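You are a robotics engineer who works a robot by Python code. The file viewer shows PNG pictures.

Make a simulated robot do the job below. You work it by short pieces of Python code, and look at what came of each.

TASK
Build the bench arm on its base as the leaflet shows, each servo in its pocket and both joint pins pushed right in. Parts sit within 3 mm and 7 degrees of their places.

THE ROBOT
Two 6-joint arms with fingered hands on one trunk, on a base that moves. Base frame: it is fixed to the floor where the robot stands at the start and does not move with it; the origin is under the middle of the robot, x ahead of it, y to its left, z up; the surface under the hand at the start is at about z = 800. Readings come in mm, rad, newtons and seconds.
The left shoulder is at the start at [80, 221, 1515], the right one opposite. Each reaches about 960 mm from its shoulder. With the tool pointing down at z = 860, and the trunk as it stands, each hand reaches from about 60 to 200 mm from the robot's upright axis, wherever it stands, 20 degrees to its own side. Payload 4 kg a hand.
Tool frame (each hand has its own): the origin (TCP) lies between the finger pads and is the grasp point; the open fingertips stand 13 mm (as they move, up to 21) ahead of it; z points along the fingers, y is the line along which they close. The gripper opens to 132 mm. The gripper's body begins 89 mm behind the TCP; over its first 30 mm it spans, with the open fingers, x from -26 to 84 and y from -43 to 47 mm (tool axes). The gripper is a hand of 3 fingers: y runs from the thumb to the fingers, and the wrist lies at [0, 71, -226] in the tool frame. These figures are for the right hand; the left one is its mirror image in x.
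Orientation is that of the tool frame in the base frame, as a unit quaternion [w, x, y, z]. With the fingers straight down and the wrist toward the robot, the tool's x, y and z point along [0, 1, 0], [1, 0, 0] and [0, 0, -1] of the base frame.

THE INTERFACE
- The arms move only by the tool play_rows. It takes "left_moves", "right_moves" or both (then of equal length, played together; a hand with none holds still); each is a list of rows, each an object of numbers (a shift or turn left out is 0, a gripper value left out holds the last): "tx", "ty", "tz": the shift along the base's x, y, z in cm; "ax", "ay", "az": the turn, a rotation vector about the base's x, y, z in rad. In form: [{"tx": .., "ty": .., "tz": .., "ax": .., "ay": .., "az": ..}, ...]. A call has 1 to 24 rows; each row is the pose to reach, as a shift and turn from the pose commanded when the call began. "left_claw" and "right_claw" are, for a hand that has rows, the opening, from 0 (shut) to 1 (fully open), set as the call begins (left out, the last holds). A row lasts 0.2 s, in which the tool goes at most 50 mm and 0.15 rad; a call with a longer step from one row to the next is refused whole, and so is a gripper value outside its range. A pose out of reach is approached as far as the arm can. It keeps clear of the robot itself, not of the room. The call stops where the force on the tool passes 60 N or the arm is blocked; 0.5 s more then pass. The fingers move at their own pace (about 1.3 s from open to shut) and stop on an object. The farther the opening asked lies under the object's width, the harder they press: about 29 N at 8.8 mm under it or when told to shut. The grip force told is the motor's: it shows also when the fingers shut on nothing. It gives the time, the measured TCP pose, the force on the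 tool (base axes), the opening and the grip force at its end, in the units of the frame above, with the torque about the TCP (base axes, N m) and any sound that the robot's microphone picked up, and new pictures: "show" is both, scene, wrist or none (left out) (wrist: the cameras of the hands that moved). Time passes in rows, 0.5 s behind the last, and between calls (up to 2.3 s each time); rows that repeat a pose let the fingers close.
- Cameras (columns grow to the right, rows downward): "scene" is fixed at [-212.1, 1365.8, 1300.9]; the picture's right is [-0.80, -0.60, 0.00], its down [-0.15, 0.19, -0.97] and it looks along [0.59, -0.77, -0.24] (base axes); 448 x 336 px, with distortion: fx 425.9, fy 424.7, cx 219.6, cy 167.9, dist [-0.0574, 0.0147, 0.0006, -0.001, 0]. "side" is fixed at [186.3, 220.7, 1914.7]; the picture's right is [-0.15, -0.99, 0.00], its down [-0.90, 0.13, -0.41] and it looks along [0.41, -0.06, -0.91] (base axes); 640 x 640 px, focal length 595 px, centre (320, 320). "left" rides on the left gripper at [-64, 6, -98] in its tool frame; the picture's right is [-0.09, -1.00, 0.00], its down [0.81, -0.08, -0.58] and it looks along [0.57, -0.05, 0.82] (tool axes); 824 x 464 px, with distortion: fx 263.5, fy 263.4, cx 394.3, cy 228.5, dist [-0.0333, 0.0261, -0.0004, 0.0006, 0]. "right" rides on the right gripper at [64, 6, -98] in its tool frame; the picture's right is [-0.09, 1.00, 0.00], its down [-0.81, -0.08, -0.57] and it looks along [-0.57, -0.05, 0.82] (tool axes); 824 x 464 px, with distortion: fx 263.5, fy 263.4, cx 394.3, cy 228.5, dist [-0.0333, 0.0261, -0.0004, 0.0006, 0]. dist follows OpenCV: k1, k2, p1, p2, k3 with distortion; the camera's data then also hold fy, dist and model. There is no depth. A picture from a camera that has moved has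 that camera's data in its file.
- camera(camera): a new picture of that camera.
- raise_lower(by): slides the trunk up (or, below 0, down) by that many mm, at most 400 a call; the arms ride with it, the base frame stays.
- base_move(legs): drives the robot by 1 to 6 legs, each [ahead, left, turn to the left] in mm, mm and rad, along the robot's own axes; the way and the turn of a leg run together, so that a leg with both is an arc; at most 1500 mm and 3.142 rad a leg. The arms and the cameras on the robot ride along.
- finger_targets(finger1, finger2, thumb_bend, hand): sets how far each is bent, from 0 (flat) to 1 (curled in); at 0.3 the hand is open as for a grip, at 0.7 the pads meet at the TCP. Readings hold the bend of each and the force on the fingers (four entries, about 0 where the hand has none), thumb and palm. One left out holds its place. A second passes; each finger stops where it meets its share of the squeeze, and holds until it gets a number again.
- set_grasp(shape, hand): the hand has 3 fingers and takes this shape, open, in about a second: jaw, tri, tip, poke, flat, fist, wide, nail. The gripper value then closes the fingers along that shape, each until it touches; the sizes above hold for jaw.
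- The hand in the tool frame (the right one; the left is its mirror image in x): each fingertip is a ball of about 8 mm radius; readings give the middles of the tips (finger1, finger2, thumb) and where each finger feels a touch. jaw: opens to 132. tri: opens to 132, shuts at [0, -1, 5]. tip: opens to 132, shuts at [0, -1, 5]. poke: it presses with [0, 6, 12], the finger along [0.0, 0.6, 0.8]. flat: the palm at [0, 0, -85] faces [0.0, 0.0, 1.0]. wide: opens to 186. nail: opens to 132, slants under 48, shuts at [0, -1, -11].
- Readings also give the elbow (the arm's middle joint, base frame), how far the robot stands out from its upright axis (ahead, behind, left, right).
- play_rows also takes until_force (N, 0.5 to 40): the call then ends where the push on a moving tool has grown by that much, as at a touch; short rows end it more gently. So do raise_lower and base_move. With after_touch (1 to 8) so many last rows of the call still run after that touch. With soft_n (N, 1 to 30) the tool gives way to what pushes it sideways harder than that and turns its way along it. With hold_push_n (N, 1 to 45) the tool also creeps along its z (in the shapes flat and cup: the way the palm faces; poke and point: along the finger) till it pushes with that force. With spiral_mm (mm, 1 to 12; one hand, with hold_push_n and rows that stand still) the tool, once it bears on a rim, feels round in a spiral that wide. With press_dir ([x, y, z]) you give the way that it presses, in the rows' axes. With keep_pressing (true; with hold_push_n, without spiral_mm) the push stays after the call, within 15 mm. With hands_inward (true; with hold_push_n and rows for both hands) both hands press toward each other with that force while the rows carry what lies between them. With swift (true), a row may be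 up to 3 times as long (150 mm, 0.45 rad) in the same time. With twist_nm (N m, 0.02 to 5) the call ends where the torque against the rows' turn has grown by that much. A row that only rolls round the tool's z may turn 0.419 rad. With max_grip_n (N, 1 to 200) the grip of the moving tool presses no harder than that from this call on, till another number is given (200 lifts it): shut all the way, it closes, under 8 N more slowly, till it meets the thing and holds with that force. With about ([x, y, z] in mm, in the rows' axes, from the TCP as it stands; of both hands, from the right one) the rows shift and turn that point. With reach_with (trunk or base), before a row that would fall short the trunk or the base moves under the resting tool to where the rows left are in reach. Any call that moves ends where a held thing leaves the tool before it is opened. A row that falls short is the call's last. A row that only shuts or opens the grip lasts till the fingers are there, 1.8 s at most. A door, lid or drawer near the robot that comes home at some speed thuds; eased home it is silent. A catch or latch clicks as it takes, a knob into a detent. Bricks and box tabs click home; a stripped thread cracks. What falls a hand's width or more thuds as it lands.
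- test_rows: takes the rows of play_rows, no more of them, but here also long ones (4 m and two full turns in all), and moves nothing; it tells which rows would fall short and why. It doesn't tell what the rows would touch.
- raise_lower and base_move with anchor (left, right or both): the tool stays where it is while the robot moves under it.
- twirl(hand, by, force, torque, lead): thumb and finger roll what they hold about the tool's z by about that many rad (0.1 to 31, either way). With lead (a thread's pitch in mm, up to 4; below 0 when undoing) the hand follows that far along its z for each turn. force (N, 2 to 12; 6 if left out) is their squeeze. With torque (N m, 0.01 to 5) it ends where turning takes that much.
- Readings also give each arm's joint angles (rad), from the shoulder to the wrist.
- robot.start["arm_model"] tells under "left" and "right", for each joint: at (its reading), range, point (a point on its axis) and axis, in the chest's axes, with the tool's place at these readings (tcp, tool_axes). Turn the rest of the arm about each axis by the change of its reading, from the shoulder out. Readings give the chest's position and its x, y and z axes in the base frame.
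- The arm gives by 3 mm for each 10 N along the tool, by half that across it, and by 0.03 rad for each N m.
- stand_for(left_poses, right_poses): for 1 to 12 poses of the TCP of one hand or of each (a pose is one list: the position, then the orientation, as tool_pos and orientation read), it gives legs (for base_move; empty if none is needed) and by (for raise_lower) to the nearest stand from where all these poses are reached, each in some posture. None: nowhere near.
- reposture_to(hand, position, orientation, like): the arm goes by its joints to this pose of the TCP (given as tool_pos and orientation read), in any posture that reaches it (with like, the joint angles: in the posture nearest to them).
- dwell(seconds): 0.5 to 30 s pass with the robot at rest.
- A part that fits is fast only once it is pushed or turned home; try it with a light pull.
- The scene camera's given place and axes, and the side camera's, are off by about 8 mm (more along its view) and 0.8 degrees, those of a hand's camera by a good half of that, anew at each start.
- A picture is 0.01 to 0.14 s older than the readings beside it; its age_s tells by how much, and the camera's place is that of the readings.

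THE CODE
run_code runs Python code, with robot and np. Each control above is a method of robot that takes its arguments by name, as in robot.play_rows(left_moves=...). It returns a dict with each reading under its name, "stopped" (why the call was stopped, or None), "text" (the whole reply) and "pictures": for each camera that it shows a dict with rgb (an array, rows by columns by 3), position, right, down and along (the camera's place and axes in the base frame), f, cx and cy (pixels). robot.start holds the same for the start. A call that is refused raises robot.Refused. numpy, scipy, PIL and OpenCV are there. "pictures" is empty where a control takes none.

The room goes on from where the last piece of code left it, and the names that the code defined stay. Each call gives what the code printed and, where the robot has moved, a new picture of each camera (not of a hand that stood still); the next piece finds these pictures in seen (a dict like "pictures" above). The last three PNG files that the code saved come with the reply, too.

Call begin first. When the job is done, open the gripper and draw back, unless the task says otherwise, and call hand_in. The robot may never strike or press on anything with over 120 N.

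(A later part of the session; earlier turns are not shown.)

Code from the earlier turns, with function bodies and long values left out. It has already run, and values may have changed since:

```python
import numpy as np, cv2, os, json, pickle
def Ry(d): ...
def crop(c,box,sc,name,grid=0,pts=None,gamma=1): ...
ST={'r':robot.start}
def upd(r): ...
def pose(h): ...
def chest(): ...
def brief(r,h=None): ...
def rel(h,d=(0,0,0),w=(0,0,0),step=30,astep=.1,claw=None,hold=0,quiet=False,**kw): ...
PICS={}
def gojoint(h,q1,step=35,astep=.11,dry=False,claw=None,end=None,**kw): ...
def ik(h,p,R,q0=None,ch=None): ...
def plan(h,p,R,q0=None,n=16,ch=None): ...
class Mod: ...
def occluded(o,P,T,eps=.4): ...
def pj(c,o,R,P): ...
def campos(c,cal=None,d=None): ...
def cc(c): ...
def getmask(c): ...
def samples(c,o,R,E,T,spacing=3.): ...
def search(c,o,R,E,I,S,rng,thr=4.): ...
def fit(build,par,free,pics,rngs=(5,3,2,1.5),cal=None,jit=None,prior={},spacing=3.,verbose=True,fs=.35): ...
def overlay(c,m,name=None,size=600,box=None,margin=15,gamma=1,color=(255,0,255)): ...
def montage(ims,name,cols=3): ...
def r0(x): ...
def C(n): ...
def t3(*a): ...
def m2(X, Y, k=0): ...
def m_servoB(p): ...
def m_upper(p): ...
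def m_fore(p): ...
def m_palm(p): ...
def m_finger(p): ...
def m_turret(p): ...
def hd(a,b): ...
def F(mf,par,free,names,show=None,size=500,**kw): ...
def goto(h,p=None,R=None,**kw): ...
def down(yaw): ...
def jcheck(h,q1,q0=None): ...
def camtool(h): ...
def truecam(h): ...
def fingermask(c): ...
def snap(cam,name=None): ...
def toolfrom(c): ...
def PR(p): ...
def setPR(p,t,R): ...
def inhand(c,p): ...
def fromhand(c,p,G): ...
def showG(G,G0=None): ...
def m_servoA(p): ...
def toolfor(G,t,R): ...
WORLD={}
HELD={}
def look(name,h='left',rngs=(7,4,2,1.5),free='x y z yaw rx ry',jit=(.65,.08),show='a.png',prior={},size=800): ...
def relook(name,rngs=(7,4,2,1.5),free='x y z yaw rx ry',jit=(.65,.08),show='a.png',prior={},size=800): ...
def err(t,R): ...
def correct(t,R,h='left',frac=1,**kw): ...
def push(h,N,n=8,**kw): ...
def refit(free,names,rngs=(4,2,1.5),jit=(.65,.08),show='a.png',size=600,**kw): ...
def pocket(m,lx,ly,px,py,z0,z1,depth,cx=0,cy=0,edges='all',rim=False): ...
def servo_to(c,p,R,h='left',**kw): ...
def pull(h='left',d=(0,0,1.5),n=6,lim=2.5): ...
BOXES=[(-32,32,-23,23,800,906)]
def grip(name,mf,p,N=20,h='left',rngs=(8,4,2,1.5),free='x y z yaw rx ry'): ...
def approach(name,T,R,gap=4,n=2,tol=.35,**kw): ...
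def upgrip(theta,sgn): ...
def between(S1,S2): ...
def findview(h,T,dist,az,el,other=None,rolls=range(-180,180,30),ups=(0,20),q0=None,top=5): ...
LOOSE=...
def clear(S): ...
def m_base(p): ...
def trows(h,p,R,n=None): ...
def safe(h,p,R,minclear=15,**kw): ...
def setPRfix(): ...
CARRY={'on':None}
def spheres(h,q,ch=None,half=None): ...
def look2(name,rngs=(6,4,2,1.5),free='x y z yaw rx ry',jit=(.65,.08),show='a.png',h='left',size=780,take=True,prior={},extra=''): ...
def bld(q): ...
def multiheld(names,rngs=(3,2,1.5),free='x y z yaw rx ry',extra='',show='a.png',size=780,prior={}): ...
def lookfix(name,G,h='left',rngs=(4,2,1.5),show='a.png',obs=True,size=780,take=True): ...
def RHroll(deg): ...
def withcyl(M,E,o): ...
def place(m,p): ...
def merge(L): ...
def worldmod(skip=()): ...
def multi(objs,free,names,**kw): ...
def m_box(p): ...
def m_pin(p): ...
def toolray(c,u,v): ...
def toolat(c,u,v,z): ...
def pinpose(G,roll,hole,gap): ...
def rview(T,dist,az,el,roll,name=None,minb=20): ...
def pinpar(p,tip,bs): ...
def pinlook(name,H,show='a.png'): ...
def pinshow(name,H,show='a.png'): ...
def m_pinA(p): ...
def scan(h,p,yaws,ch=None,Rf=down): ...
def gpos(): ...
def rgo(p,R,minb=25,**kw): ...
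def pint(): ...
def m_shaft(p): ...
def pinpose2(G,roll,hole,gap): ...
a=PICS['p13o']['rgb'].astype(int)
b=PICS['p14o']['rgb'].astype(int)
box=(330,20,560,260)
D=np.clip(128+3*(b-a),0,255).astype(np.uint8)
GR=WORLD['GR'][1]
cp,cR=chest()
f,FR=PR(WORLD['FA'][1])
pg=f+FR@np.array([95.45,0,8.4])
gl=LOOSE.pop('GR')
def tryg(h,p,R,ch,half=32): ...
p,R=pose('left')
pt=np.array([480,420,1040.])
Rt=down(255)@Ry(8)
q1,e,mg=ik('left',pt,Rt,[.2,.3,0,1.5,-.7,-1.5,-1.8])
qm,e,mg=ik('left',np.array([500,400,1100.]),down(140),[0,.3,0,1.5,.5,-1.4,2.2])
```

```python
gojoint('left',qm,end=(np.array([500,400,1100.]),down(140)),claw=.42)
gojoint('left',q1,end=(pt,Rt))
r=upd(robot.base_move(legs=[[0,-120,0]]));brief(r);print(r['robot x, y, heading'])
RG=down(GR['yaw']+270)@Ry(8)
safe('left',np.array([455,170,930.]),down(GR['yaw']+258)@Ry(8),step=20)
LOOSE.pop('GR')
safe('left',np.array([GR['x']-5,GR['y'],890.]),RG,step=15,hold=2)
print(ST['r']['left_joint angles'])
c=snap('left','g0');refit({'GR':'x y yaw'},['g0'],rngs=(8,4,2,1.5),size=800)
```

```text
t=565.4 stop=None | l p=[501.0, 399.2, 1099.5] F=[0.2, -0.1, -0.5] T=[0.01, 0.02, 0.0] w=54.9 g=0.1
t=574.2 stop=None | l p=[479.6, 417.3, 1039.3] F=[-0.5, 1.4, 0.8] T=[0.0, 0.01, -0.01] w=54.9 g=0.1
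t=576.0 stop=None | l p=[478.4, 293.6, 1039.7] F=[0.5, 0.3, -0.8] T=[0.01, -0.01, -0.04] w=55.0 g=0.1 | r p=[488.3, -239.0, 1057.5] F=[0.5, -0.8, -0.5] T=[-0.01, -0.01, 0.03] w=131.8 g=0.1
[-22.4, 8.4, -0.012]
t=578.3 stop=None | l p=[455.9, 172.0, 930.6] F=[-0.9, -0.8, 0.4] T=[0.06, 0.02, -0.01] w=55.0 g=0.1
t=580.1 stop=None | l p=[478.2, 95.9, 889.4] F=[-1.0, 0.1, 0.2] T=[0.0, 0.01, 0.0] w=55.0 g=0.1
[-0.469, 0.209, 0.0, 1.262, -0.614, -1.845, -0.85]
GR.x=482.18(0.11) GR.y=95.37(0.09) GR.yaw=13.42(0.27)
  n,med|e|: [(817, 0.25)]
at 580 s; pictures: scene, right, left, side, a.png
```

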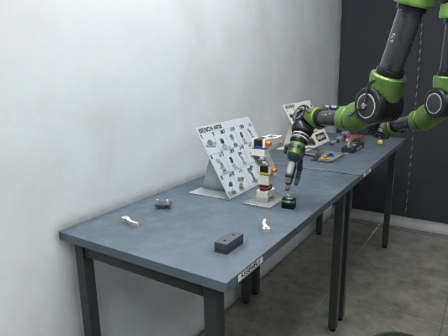

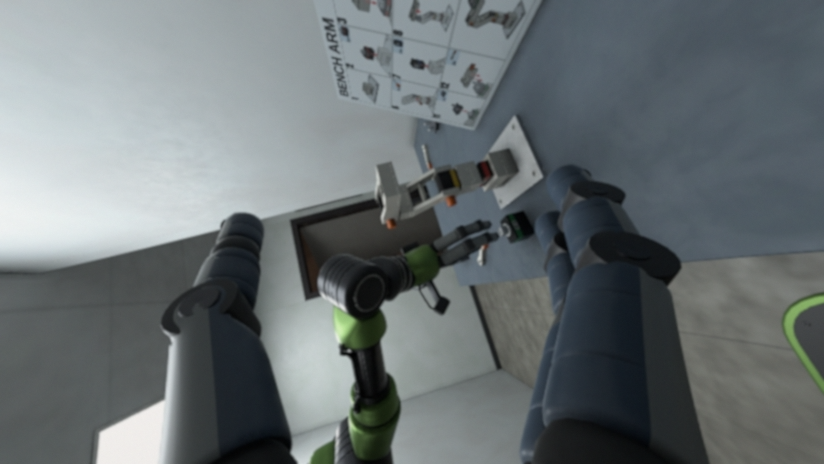

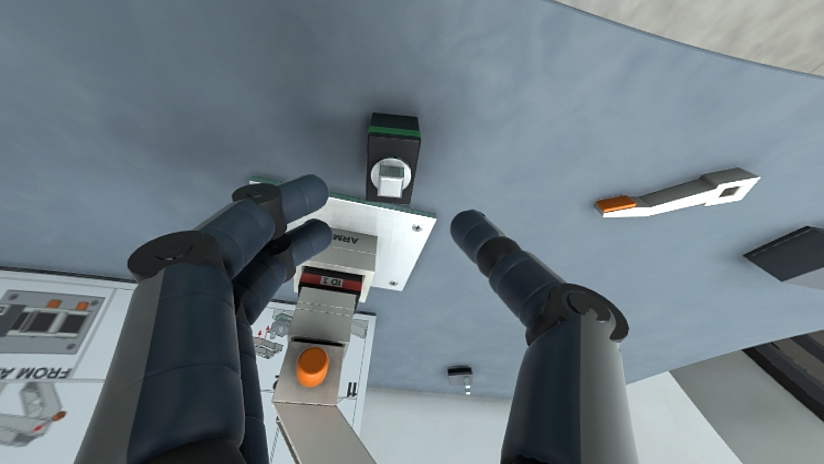

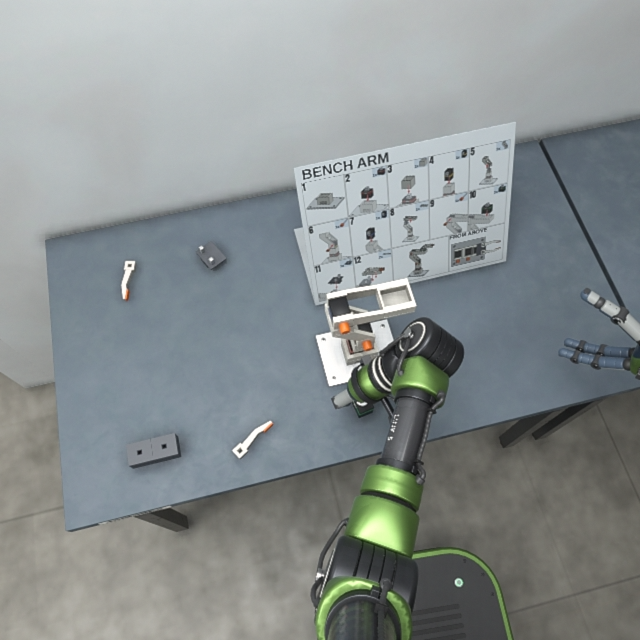

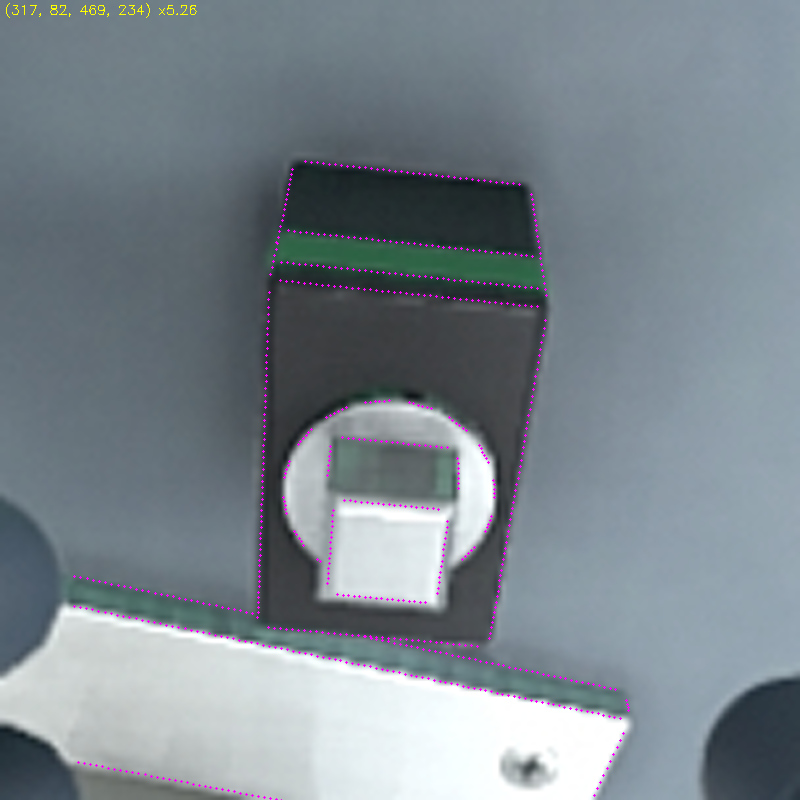

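```python
GR=WORLD['GR'][1]
def ggp(): 
    RG=down(GR['yaw']+270)@Ry(8);return np.array([GR['x'],GR['y'],830.0])-RG@[0,0,4.5],RG
gp,RG=ggp()
servo_to(PICS['g0'],gp+[0,0,22],RG,step=6,hold=1,until_force=4)
c=snap('left','g1');refit({'GR':'x y yaw'},['g1'],rngs=(6,3,1.5),show=None)
gp,RG=ggp()
servo_to(c,gp,RG,step=2.5,until_force=4,hold=1)
c=snap('left','g2');refit({'GR':'x y yaw'},['g2'],rngs=(6,3,1.5),show=None)
print(toolfrom(c)[0]-gp)
mf,p=WORLD.pop('GR')
p=grip('g3',mf,p,N=22)
```

```text
t=582.1 stop=None | l p=[480.6, 96.4, 854.7] F=[-0.3, -0.2, -0.3] T=[0.01, -0.01, 0.0] w=55.0 g=0.1
GR.x=482.29(0.14) GR.y=95.35(0.08) GR.yaw=13.66(0.20)
  n,med|e|: [(685, 0.27)]
t=584.3 stop=None | l p=[478.9, 97.2, 834.7] F=[-0.2, 0.4, 0.1] T=[0.0, -0.01, 0.01] w=55.0 g=0.1
GR.x=481.99(0.18) GR.y=95.27(0.13) GR.yaw=13.81(0.19)
  n,med|e|: [(609, 0.29)]
[-1.07  0.49 -0.22]
t=587.0 stop=None | l p=[479.1, 97.1, 834.7] F=[-0.2, -0.9, 0.0] T=[0.01, -0.01, 0.0] w=26.7 g=21.9
[[-12.7, 20.6, 4.9], [11.6, 21.6, 4.2], [0.3, -20.0, 2.0]] [10.0, 10.3, 0.0, 0.1, 20.1, 0.1]
x=482.33(0.34) y=96.97(0.21) z=801.09(0.27) yaw=14.39(0.22) rx=2.18(0.23) ry=0.10(0.18)
  n,med|e|: [(468, 0.19)]
in hand t [-3.56 -1.07 32.34] change [ 1.36 -0.51 -0.13] rot [ 2.21 -0.08 -0.25]
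  d [-0.72  0.85 -0.41  0.01  0.05  0.01] tool [481.5   95.76 833.61] read [479.1  97.1 834.7]
at 587 s; pictures: scene, left, side, a.png
```

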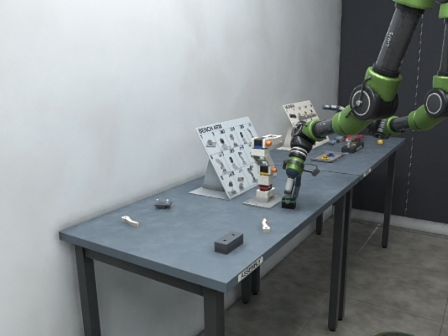

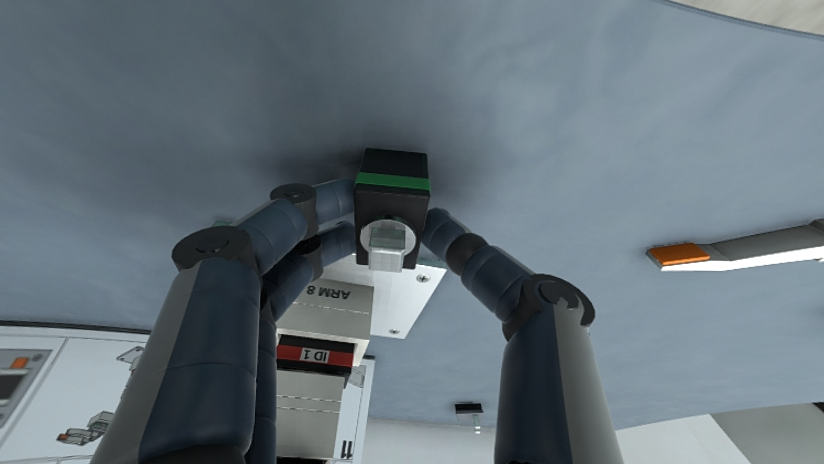

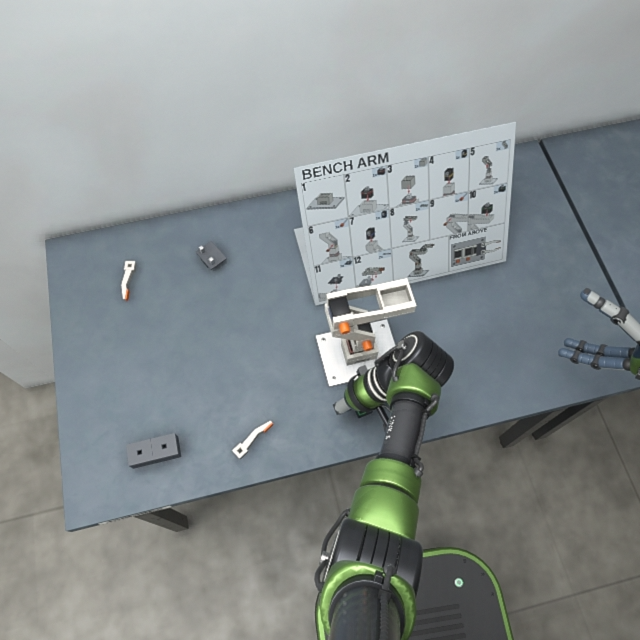

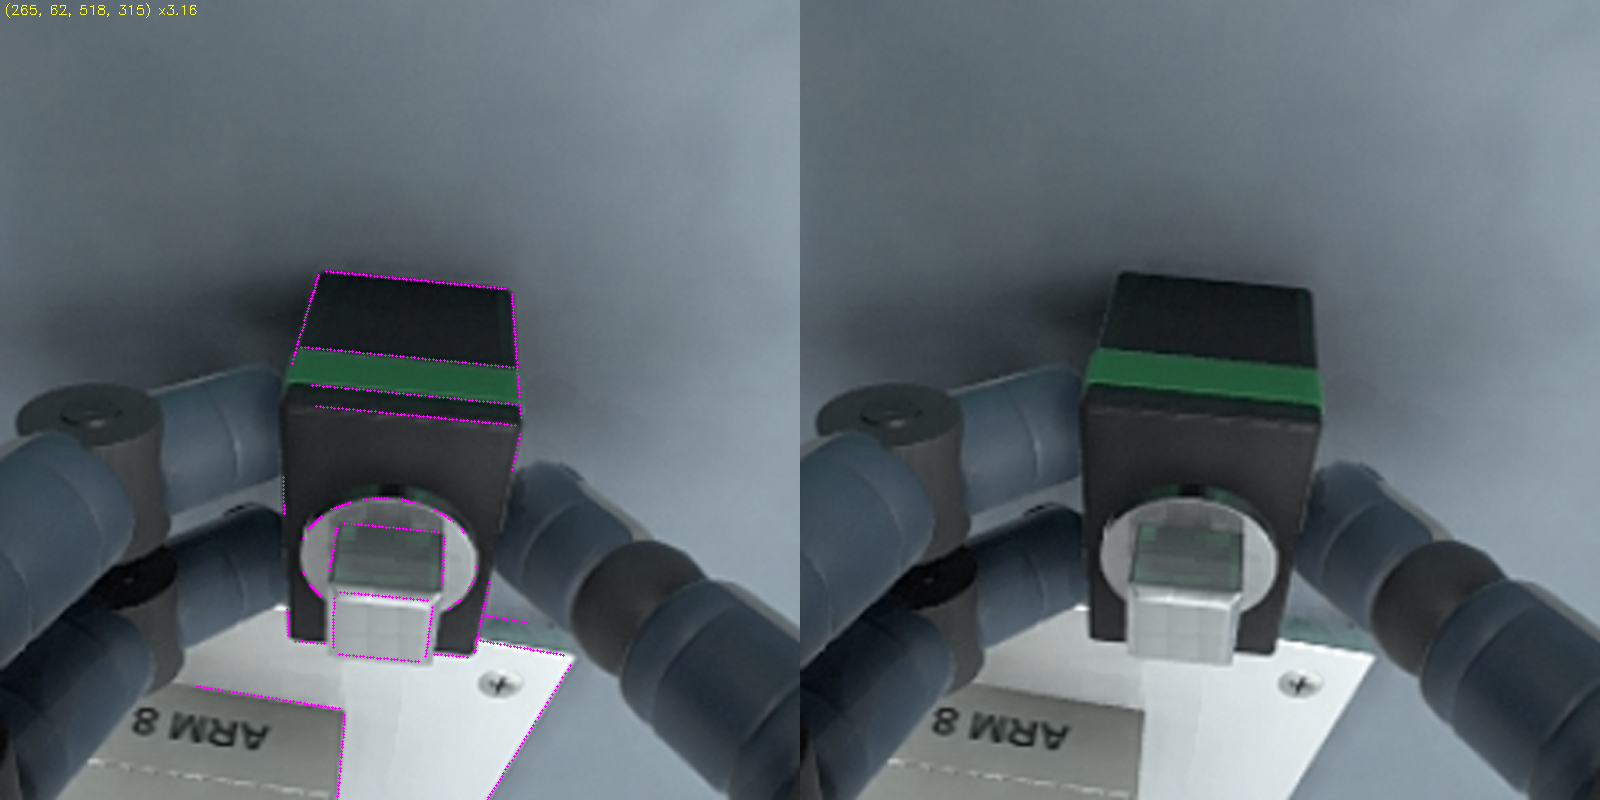

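```python
CARRY['on']='left'
rel('left',[-3,0,40],step=7)
p=look('g4',rngs=(7,4,2,1.5),show=None)
safe('left',np.array([440,100,910.]),down(262)@Ry(8),step=15,astep=.08)
safe('left',np.array([430,90,1000.]),down(205)@Ry(8),step=15,astep=.08)
safe('left',np.array([450,60,1125.]),down(190)@Ry(8),step=15,astep=.08)
p=look('g5',rngs=(7,4,2,1.5),show=None)
f,FR=PR(WORLD['FA'][1]);pg=f+FR@np.array([95.45,0,8.4])
tp,tR=toolfor(HELD['G'],pg+[0,0,45],FR);print(tp,plan('left',tp,tR))
safe('left',tp,tR,step=15,hold=2)
p=look('g6',rngs=(7,4,2,1.5))
```

```text
t=588.8 stop=None | l p=[476.9, 97.8, 872.3] F=[0.6, -0.8, -0.5] T=[0.03, 0.01, -0.02] w=26.7 g=21.6
x=477.72(0.25) y=97.70(0.15) z=841.54(0.24) yaw=14.36(0.22) rx=2.63(0.22) ry=0.30(0.19)
  n,med|e|: [(590, 0.2)]
in hand t [-3.56 -1.13 32.16] change [-0.   -0.06 -0.18] rot [ 0.09  0.1  -0.1 ]
  d [-0.64 -0.48  0.14 -0.03  0.03 -0.07] tool [477.14  96.28 873.88] read [476.9  97.8 872.3]
t=590.4 stop=None | l p=[440.5, 97.4, 911.4] F=[0.8, 0.2, -0.5] T=[0.0, 0.05, 0.0] w=26.6 g=21.7
t=593.5 stop=None | l p=[428.9, 91.0, 1000.2] F=[-0.4, -0.6, -0.4] T=[0.0, 0.04, 0.02] w=26.6 g=21.9
t=595.8 stop=None | l p=[449.8, 61.0, 1125.0] F=[-0.3, 0.2, -0.2] T=[0.0, -0.01, 0.02] w=26.6 g=22.2
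x=451.24(0.21) y=58.80(0.19) z=1092.76(0.24) yaw=-78.84(0.24) rx=1.85(0.25) ry=0.11(0.16)
  n,med|e|: [(1245, 0.25)]
in hand t [-3.34 -1.09 32.58] change [0.23 0.04 0.42] rot [-0.65  0.15 -0.05]
  d [-1.59  0.28  1.28 -0.1  -0.09  0.15] tool [ 449.9    59.78 1125.48] read [ 449.8   61.  1125. ]
[ 591.26   33.03 1118.48] (array([-0.33,  0.38,  0.  ,  1.7 , -0.14, -1.41, -2.71]), {'err': 0.0, 'margin': 0.29, 'j5': np.float64(1.41), 'dj': np.float64(0.04), 'clear': (36, 'tower')})
t=598.2 stop=None | l p=[593.8, 33.1, 1117.4] F=[0.5, -1.0, -0.8] T=[0.04, 0.02, 0.0] w=26.6 g=22.3
x=593.14(0.17) y=30.67(0.20) z=1086.66(0.31) yaw=-85.99(0.26) rx=-0.88(0.26) ry=-0.06(0.18)
  n,med|e|: [(675, 0.26)]
in hand t [-3.57 -0.99 32.51] change [-0.23  0.1  -0.07] rot [-1.37 -0.46  0.11]
  d [-2.12 -0.14  1.67 -0.05 -0.13 -0.  ] tool [ 592.82   31.99 1119.35] read [ 593.8   33.1 1117.4]
at 598 s; pictures: scene, left, side, a.png
```

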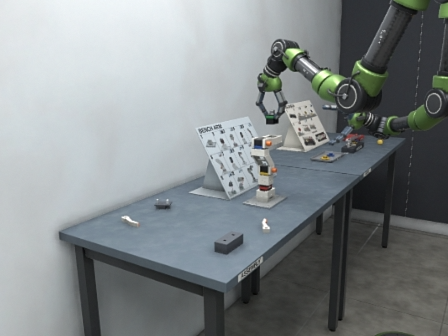

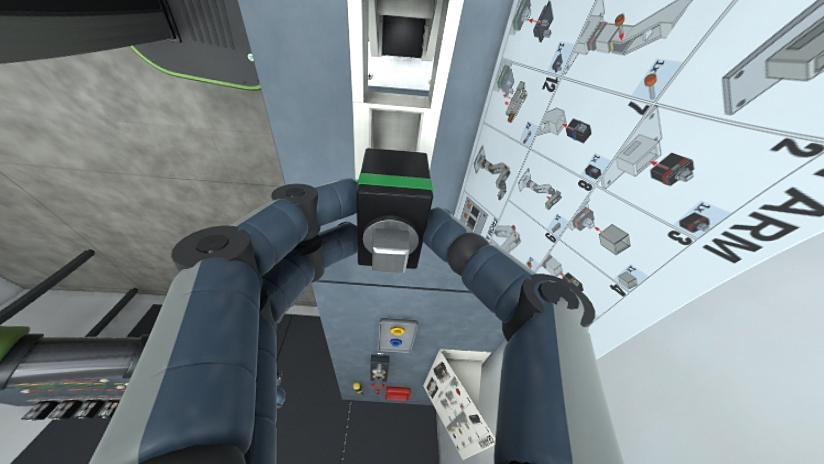

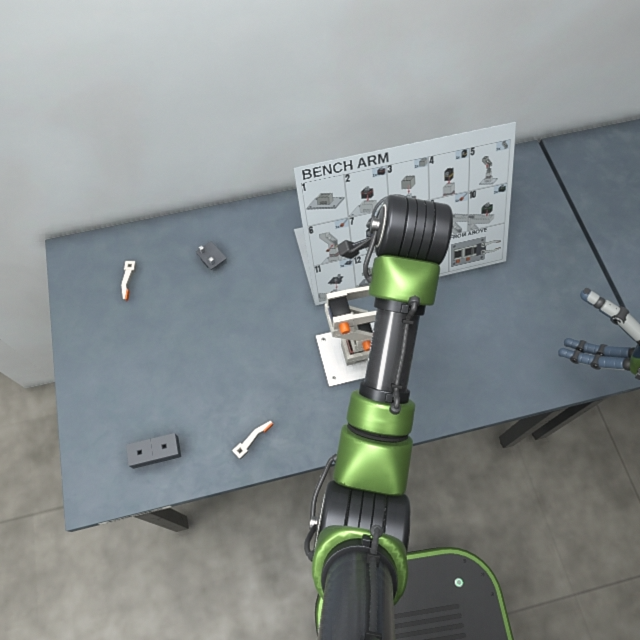

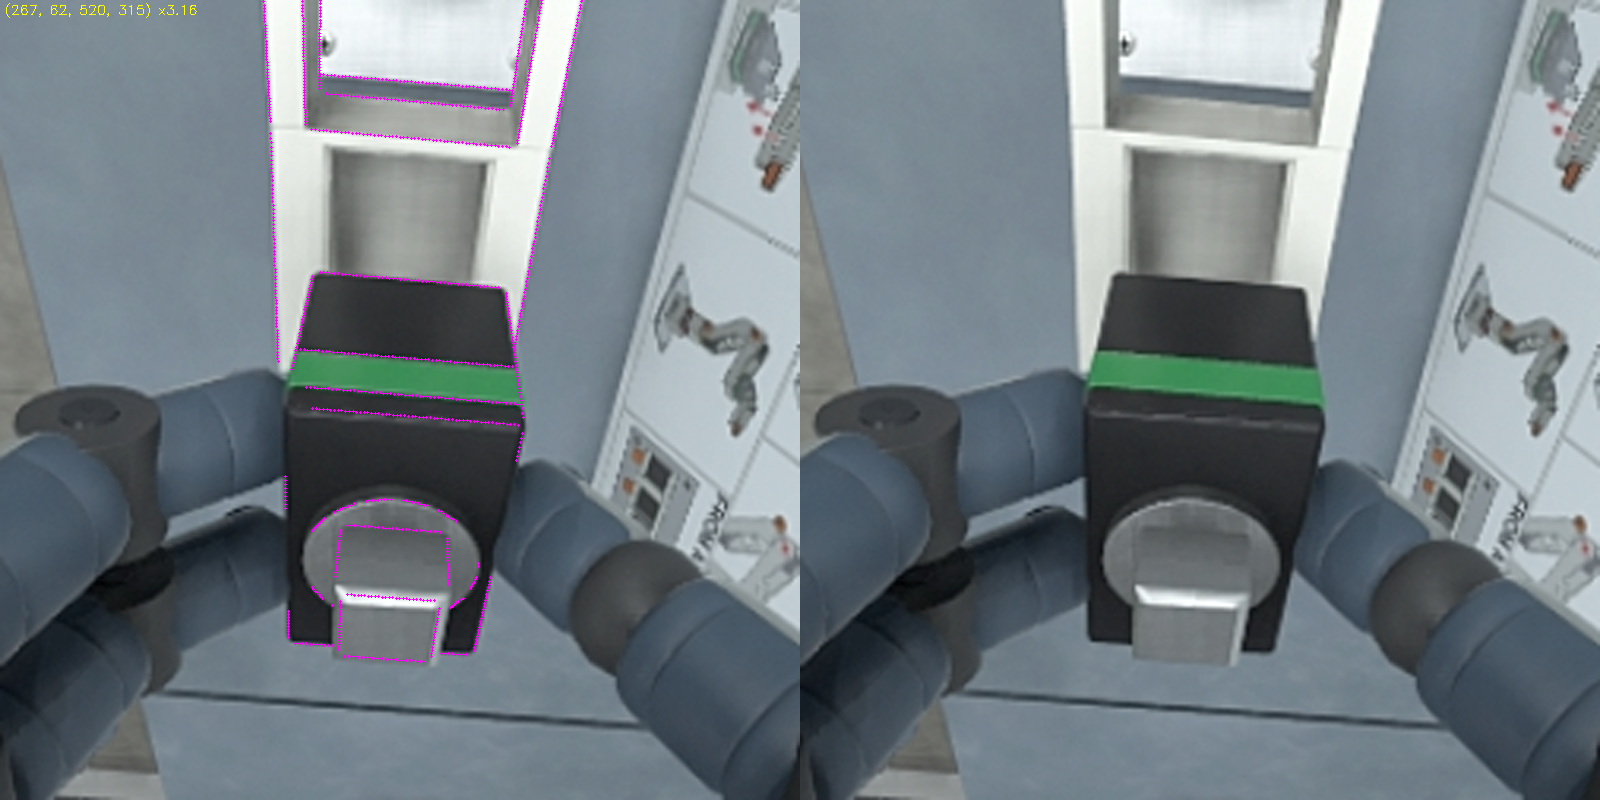

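```python
tp2,tR2=toolfor(HELD['G'],pg+[0,0,-17],FR);q2=plan('left',tp2,tR2)[0]
SL=[spheres('left',ST['r']['left_joint angles']),spheres('left',q2)]
V=findview('right',pg+[0,0,15],215,228,12,other=SL,rolls=(45,60,75,90,105),top=3)
rgo(V[0][7],V[0][8])
snap('right','g6o')
refit({'FA':'x y z yaw rx ry'},['g5','g6','g6o'],rngs=(4,2,1.5),show=None,prior={'FA.x':.7,'FA.y':.7,'FA.z':.7})
f,FR=PR(WORLD['FA'][1]);pg=f+FR@np.array([95.45,0,8.4]);print(pg)
p=look2('g6',take=False,rngs=(4,2,1.5));err(pg,FR)
```

```text
(45, 20, 0.61, 71, 61, array([-0.02, -0.13,  0.  ,  1.34,  2.07, -1.4 ,  0.09]), array([ 500.42,  -32.09, 1050.55]))
(60, 20, 0.61, 70, 53, array([-0.1 , -0.19,  0.  ,  1.42,  2.25, -1.24,  0.22]), array([ 496.79,  -26.74, 1057.84]))
(75, 20, 0.43, 71, 48, array([-0.18, -0.24,  0.  ,  1.51,  2.43, -1.05,  0.33]), array([ 494.94,  -22.6 , 1066.48]))
gap to left 83
t=600.7 stop=None | r p=[501.7, -31.5, 1049.4] F=[0.5, 1.0, 0.0] T=[0.0, 0.0, 0.04] w=131.8 g=0.1
FA.x=584.84(0.12) FA.y=126.52(0.06) FA.z=1031.54(0.17) FA.yaw=-85.57(0.08) FA.rx=-0.01(0.10) FA.ry=-0.22(0.08)
  n,med|e|: [(1045, 0.22), (472, 0.2), (723, 0.41)]
[ 592.21   31.39 1040.31]
x=593.84(0.15) y=30.98(0.15) z=1087.18(0.14) yaw=-86.15(0.22) rx=-1.19(0.23) ry=-0.21(0.16)
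  n,med|e|: [(667, 0.21), (849, 0.44)]
in hand t [-3.74 -0.87 31.98] change [-0.17  0.11 -0.53] rot [-0.16  0.14  0.15]
  d [-0.96 -0.01  1.68 -0.07  0.05  0.  ] [ 1.18 -0.39  1.06  0.11 -0.1  -0.08] tool [ 593.73   32.08 1119.37]
  to target: world [ -1.63   0.41 -46.88] assembly XYZ [ -0.55  -1.59 -46.88] rot deg (assembly) [ 1.19 -0.03  0.58]
at 601 s; pictures: scene, right, side, a.png
```

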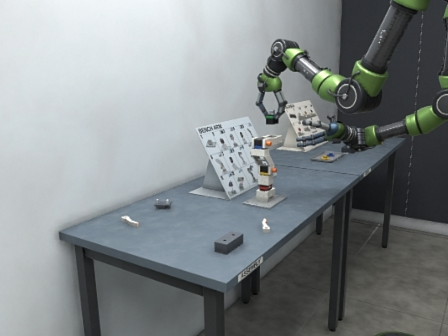

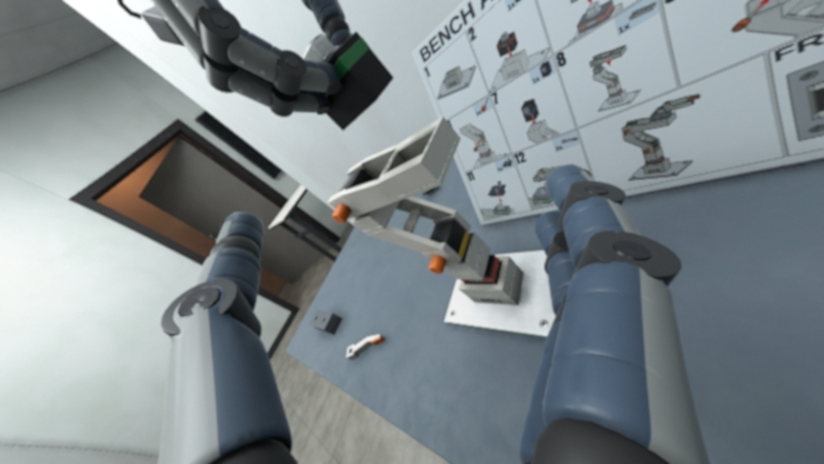

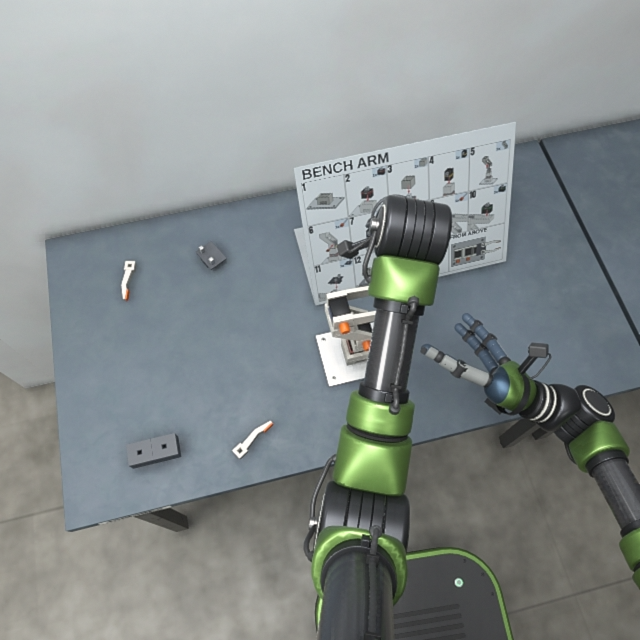

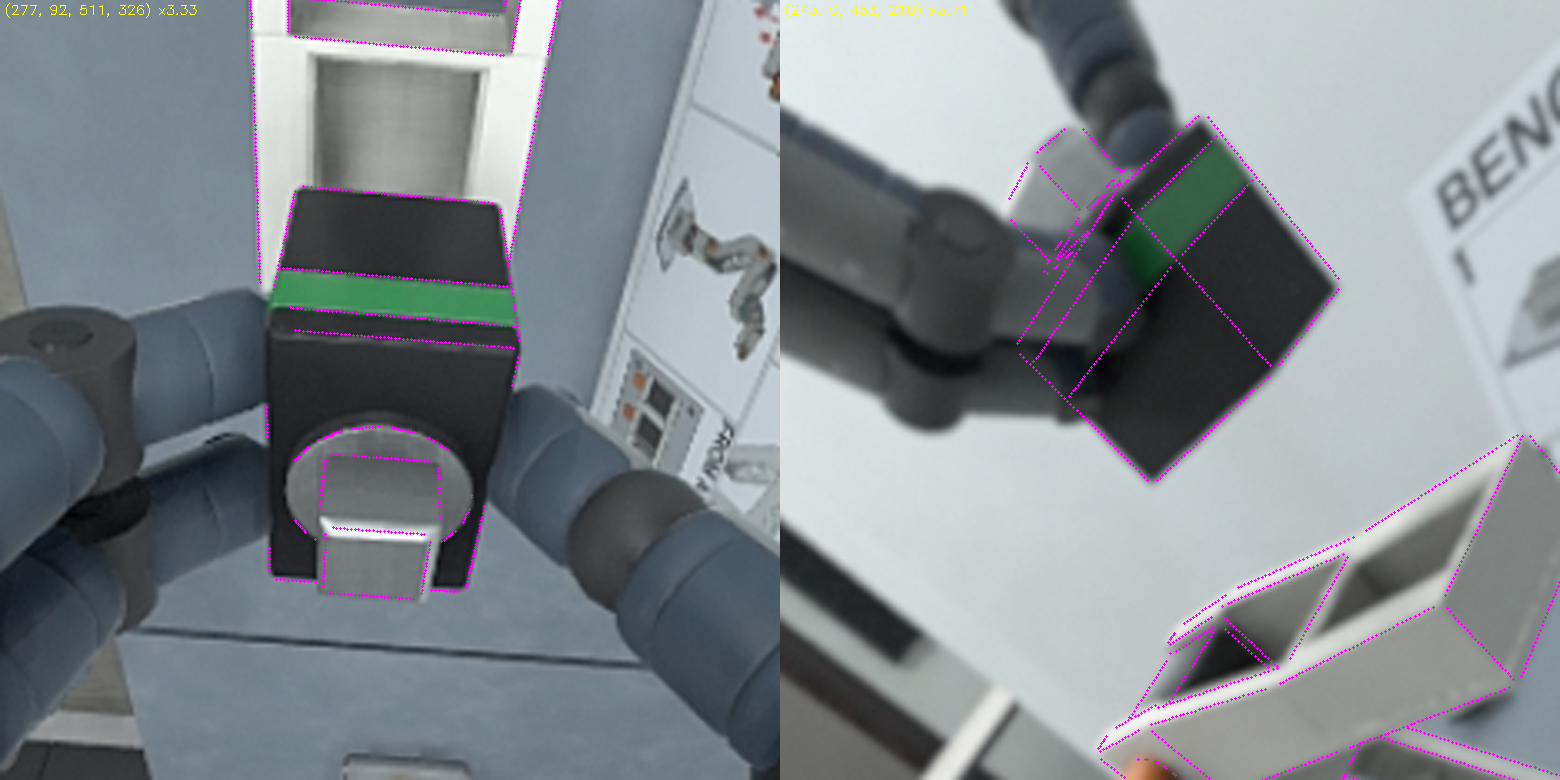

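```python
correct(pg+[0,0,4.5],FR,quiet=True)
p=look2('g7',rngs=(6,3,1.5));d,w=err(pg+[0,0,4],FR)
```

```text
to target: world [ -1.63   0.41 -42.38] assembly XYZ [ -0.55  -1.59 -42.38] rot deg (assembly) [ 1.19 -0.03  0.58]
x=591.26(0.15) y=30.41(0.22) z=1045.21(0.14) yaw=-85.72(0.23) rx=0.03(0.23) ry=-0.17(0.24)
  n,med|e|: [(761, 0.2), (818, 0.45)]
in hand t [-3.86 -0.8  32.04] change [-0.12  0.08  0.06] rot [-0.02 -0.21 -0.  ]
  d [-1.17 -0.58  0.46  0.05  0.03 -0.01] [ 0.04 -1.77  0.26  0.04  0.07 -0.04] tool [ 590.52   31.45 1077.46]
  to target: world [ 0.95  0.98 -0.9 ] assembly XYZ [-0.89  1.03 -0.9 ] rot deg (assembly) [-0.04 -0.05  0.15]
at 603 s; pictures: scene, left, side, a.png
```

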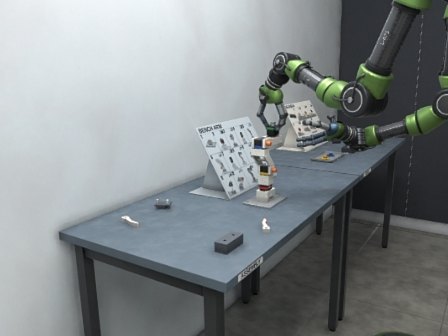

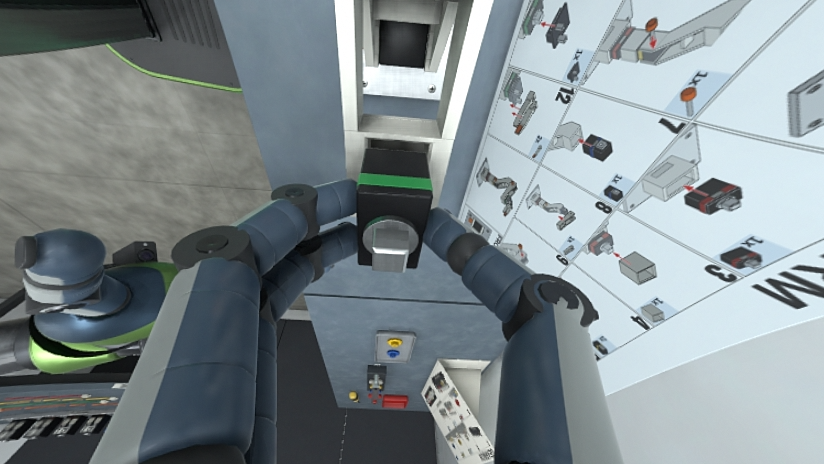

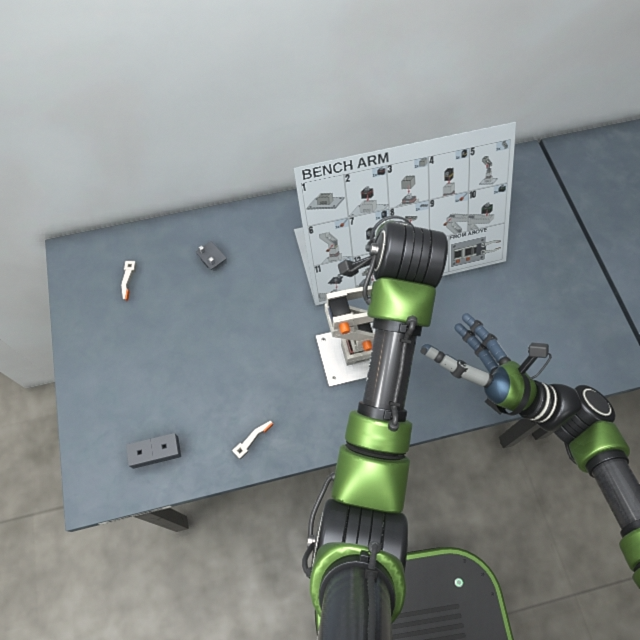

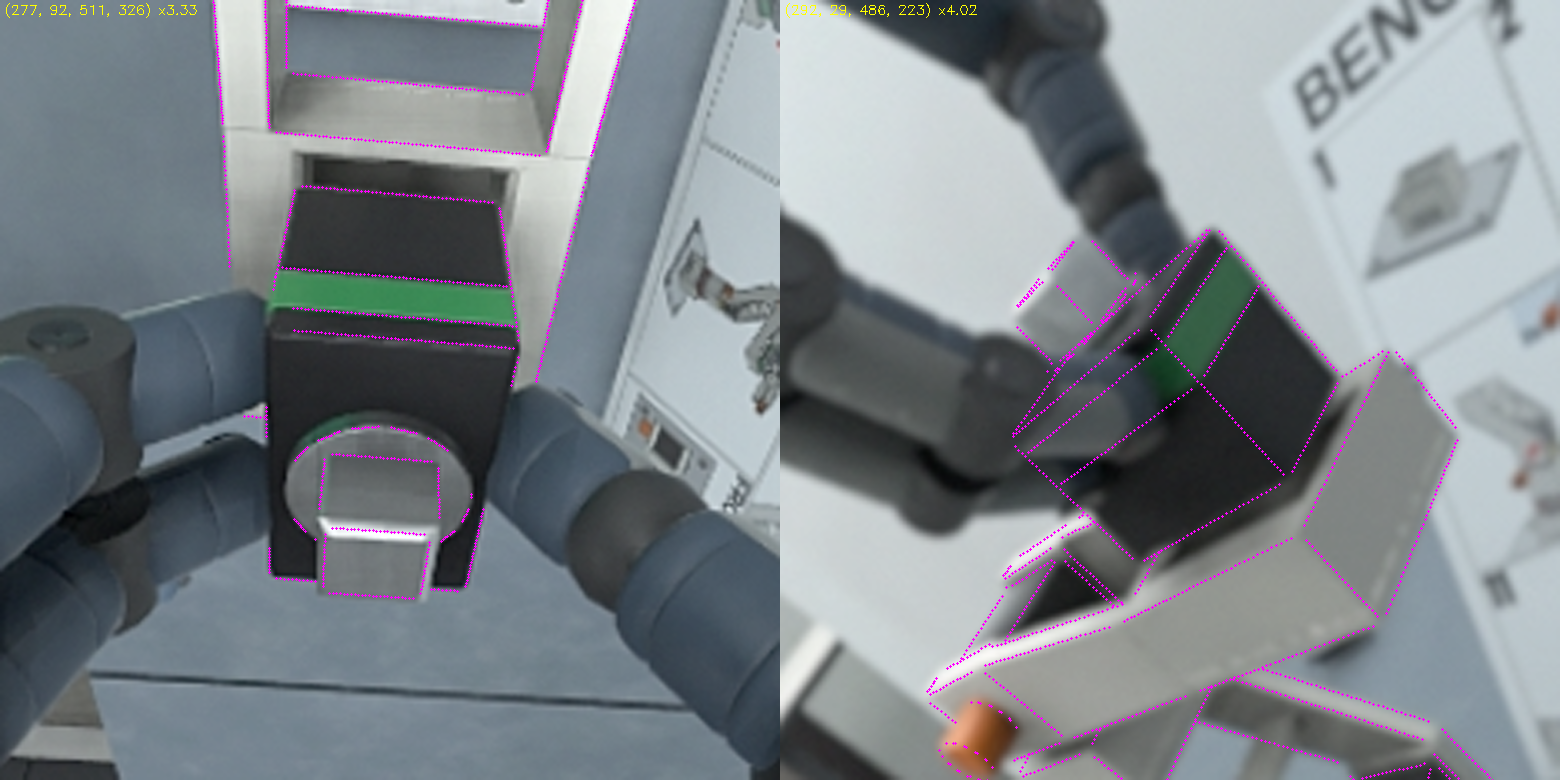

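```python
rel('left',[.75,.75,-1.5],hold=2,quiet=True)
p=look2('g8',rngs=(5,3,1.5),show=None);d,w=err(pg,FR)
if np.linalg.norm(d[:2])>.6: rel('left',[d[0]*.6,d[1]*.6,0],hold=1,quiet=True)
r=rel('left',[0,0,-23],step=1.0,until_force=3);print(r.get('heard'))
p=look2('g9',rngs=(5,3,1.5));d,w=err(pg,FR)
```

```text
x=591.96(0.16) y=32.48(0.16) z=1042.78(0.14) yaw=-85.78(0.23) rx=-0.14(0.26) ry=0.22(0.17)
  n,med|e|: [(748, 0.23), (796, 0.46)]
in hand t [-4.16 -0.73 31.98] change [-0.31  0.07 -0.06] rot [-0.17 -0.37  0.01]
  d [-0.52 -0.43  0.73  0.02  0.01  0.05] [ 0.11 -1.78  0.31  0.04  0.07 -0.04] tool [ 591.33   33.2  1075.02]
  to target: world [ 0.24 -1.09 -2.47] assembly XYZ [ 1.11  0.15 -2.47] rot deg (assembly) [ 0.13 -0.44  0.21]
t=609.2 stop=stopped in row 23 (left hand): the force on the tool changed by as much as was asked; the commanded pose now lies on the row's line, as far along as the tool got | l p=[592.4, 32.9, 1053.7] F=[0.0, -0.4, 0.2] T=[0.06, 0.03, 0.04] w=27.3 g=22.6
None
x=592.48(0.22) y=30.61(0.30) z=1022.41(0.16) yaw=-85.78(0.25) rx=0.09(0.31) ry=-0.20(0.35)
  n,med|e|: [(768, 0.23), (739, 0.53)]
in hand t [-3.29 -1.   32.63] change [ 0.87 -0.28  0.65] rot [0.26 0.38 0.14]
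  d [-0.38 -0.51  1.43 -0.    0.06  0.07] [-0.1  -1.26  0.38 -0.03  0.04 -0.03] tool [ 591.53   32.29 1055.16]
  to target: world [-0.28  0.78 17.9 ] assembly XYZ [-0.8  -0.21 17.9 ] rot deg (assembly) [-0.09 -0.02  0.21]
at 609 s; pictures: scene, left, side, a.png
```

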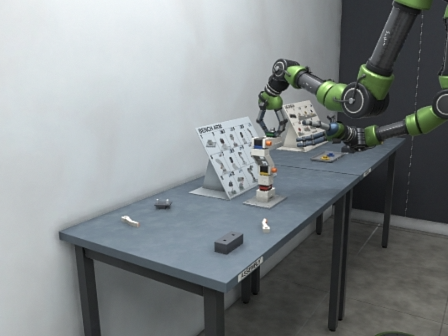

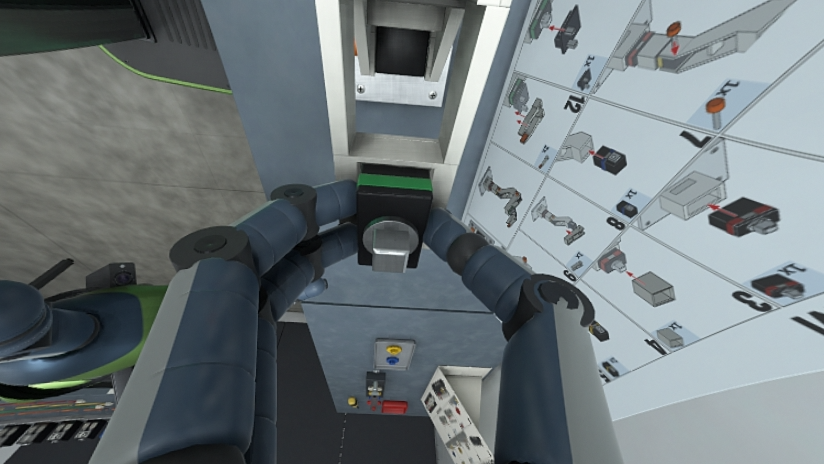

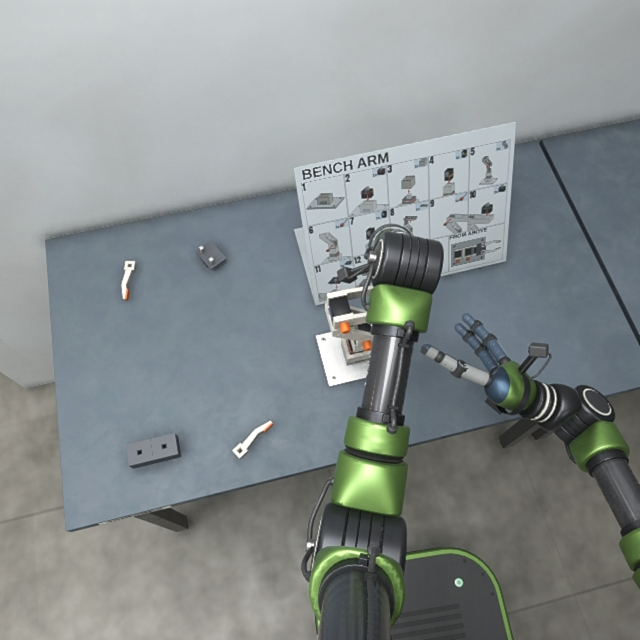

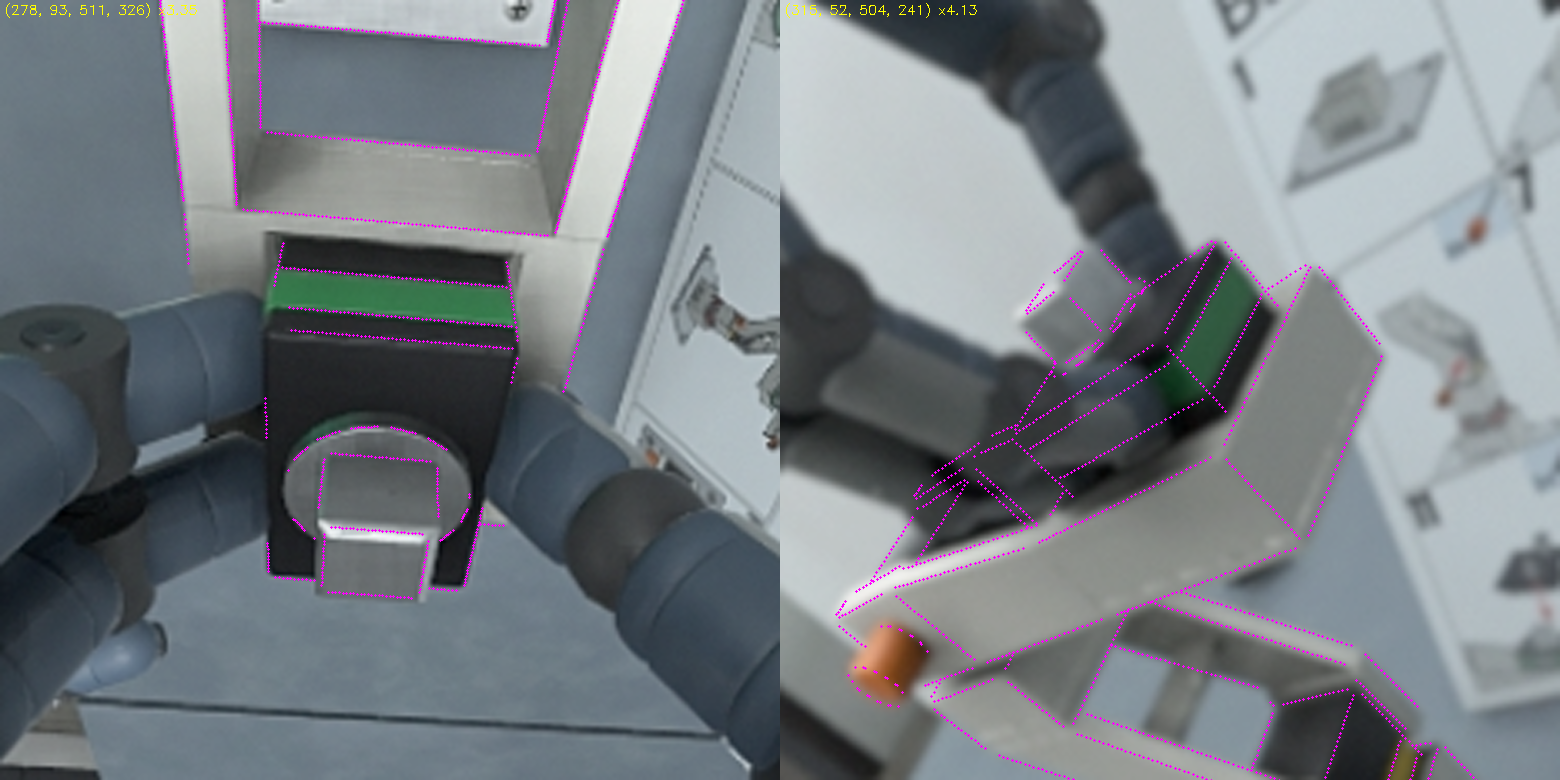

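```python
print(ST['r']['left_touch'],ST['r']['left_fingertips'],ST['r']['left_finger forces'])
r=push('left',5,n=8,press_dir=[0,0,-1])
print(r['left_touch'],r['left_fingertips'],r['left_finger forces'])
p=look2('g10',rngs=(5,3,1.5));d,w=err(pg,FR)
```

```text
[[-11.5, 14.6, 5.1], [10.7, 14.4, 5.0], [0.1, -15.6, 3.7]] [[-12.9, 20.4, 4.1], [12.0, 20.1, 5.1], [-0.2, -21.0, 3.8]] [11.8, 10.5, 0.0, 0.1, 21.0, 0.0]
t=611.0 stop=None | l p=[590.7, 32.8, 1053.1] F=[0.1, -0.3, 3.4] T=[0.05, 0.11, 0.01] w=26.6 g=21.9
[]
[[-12.9, 16.4, 6.8], [12.0, 14.9, 5.8], [-0.2, -15.0, 3.9]] [[-12.9, 20.4, 4.1], [12.0, 20.1, 5.1], [-0.2, -21.0, 3.8]] [14.9, 10.5, 0.0, 0.0, 20.9, 0.0]
x=592.77(0.21) y=29.64(0.31) z=1021.78(0.16) yaw=-85.67(0.25) rx=0.28(0.30) ry=-0.62(0.36)
  n,med|e|: [(768, 0.24), (718, 0.5)]
in hand t [-3.1  -1.19 32.83] change [ 0.19 -0.19  0.2 ] rot [ 0.34  0.33 -0.06]
  d [-0.32  0.42  0.45 -0.22  0.13  0.08] [-0.17 -1.36  0.92 -0.05  0.04 -0.02] tool [ 591.69   31.59 1054.7 ]
  to target: world [-0.56  1.75 18.53] assembly XYZ [-1.79 -0.41 18.53] rot deg (assembly) [-0.28  0.4   0.1 ]
at 611 s; pictures: scene, side, a.png
```

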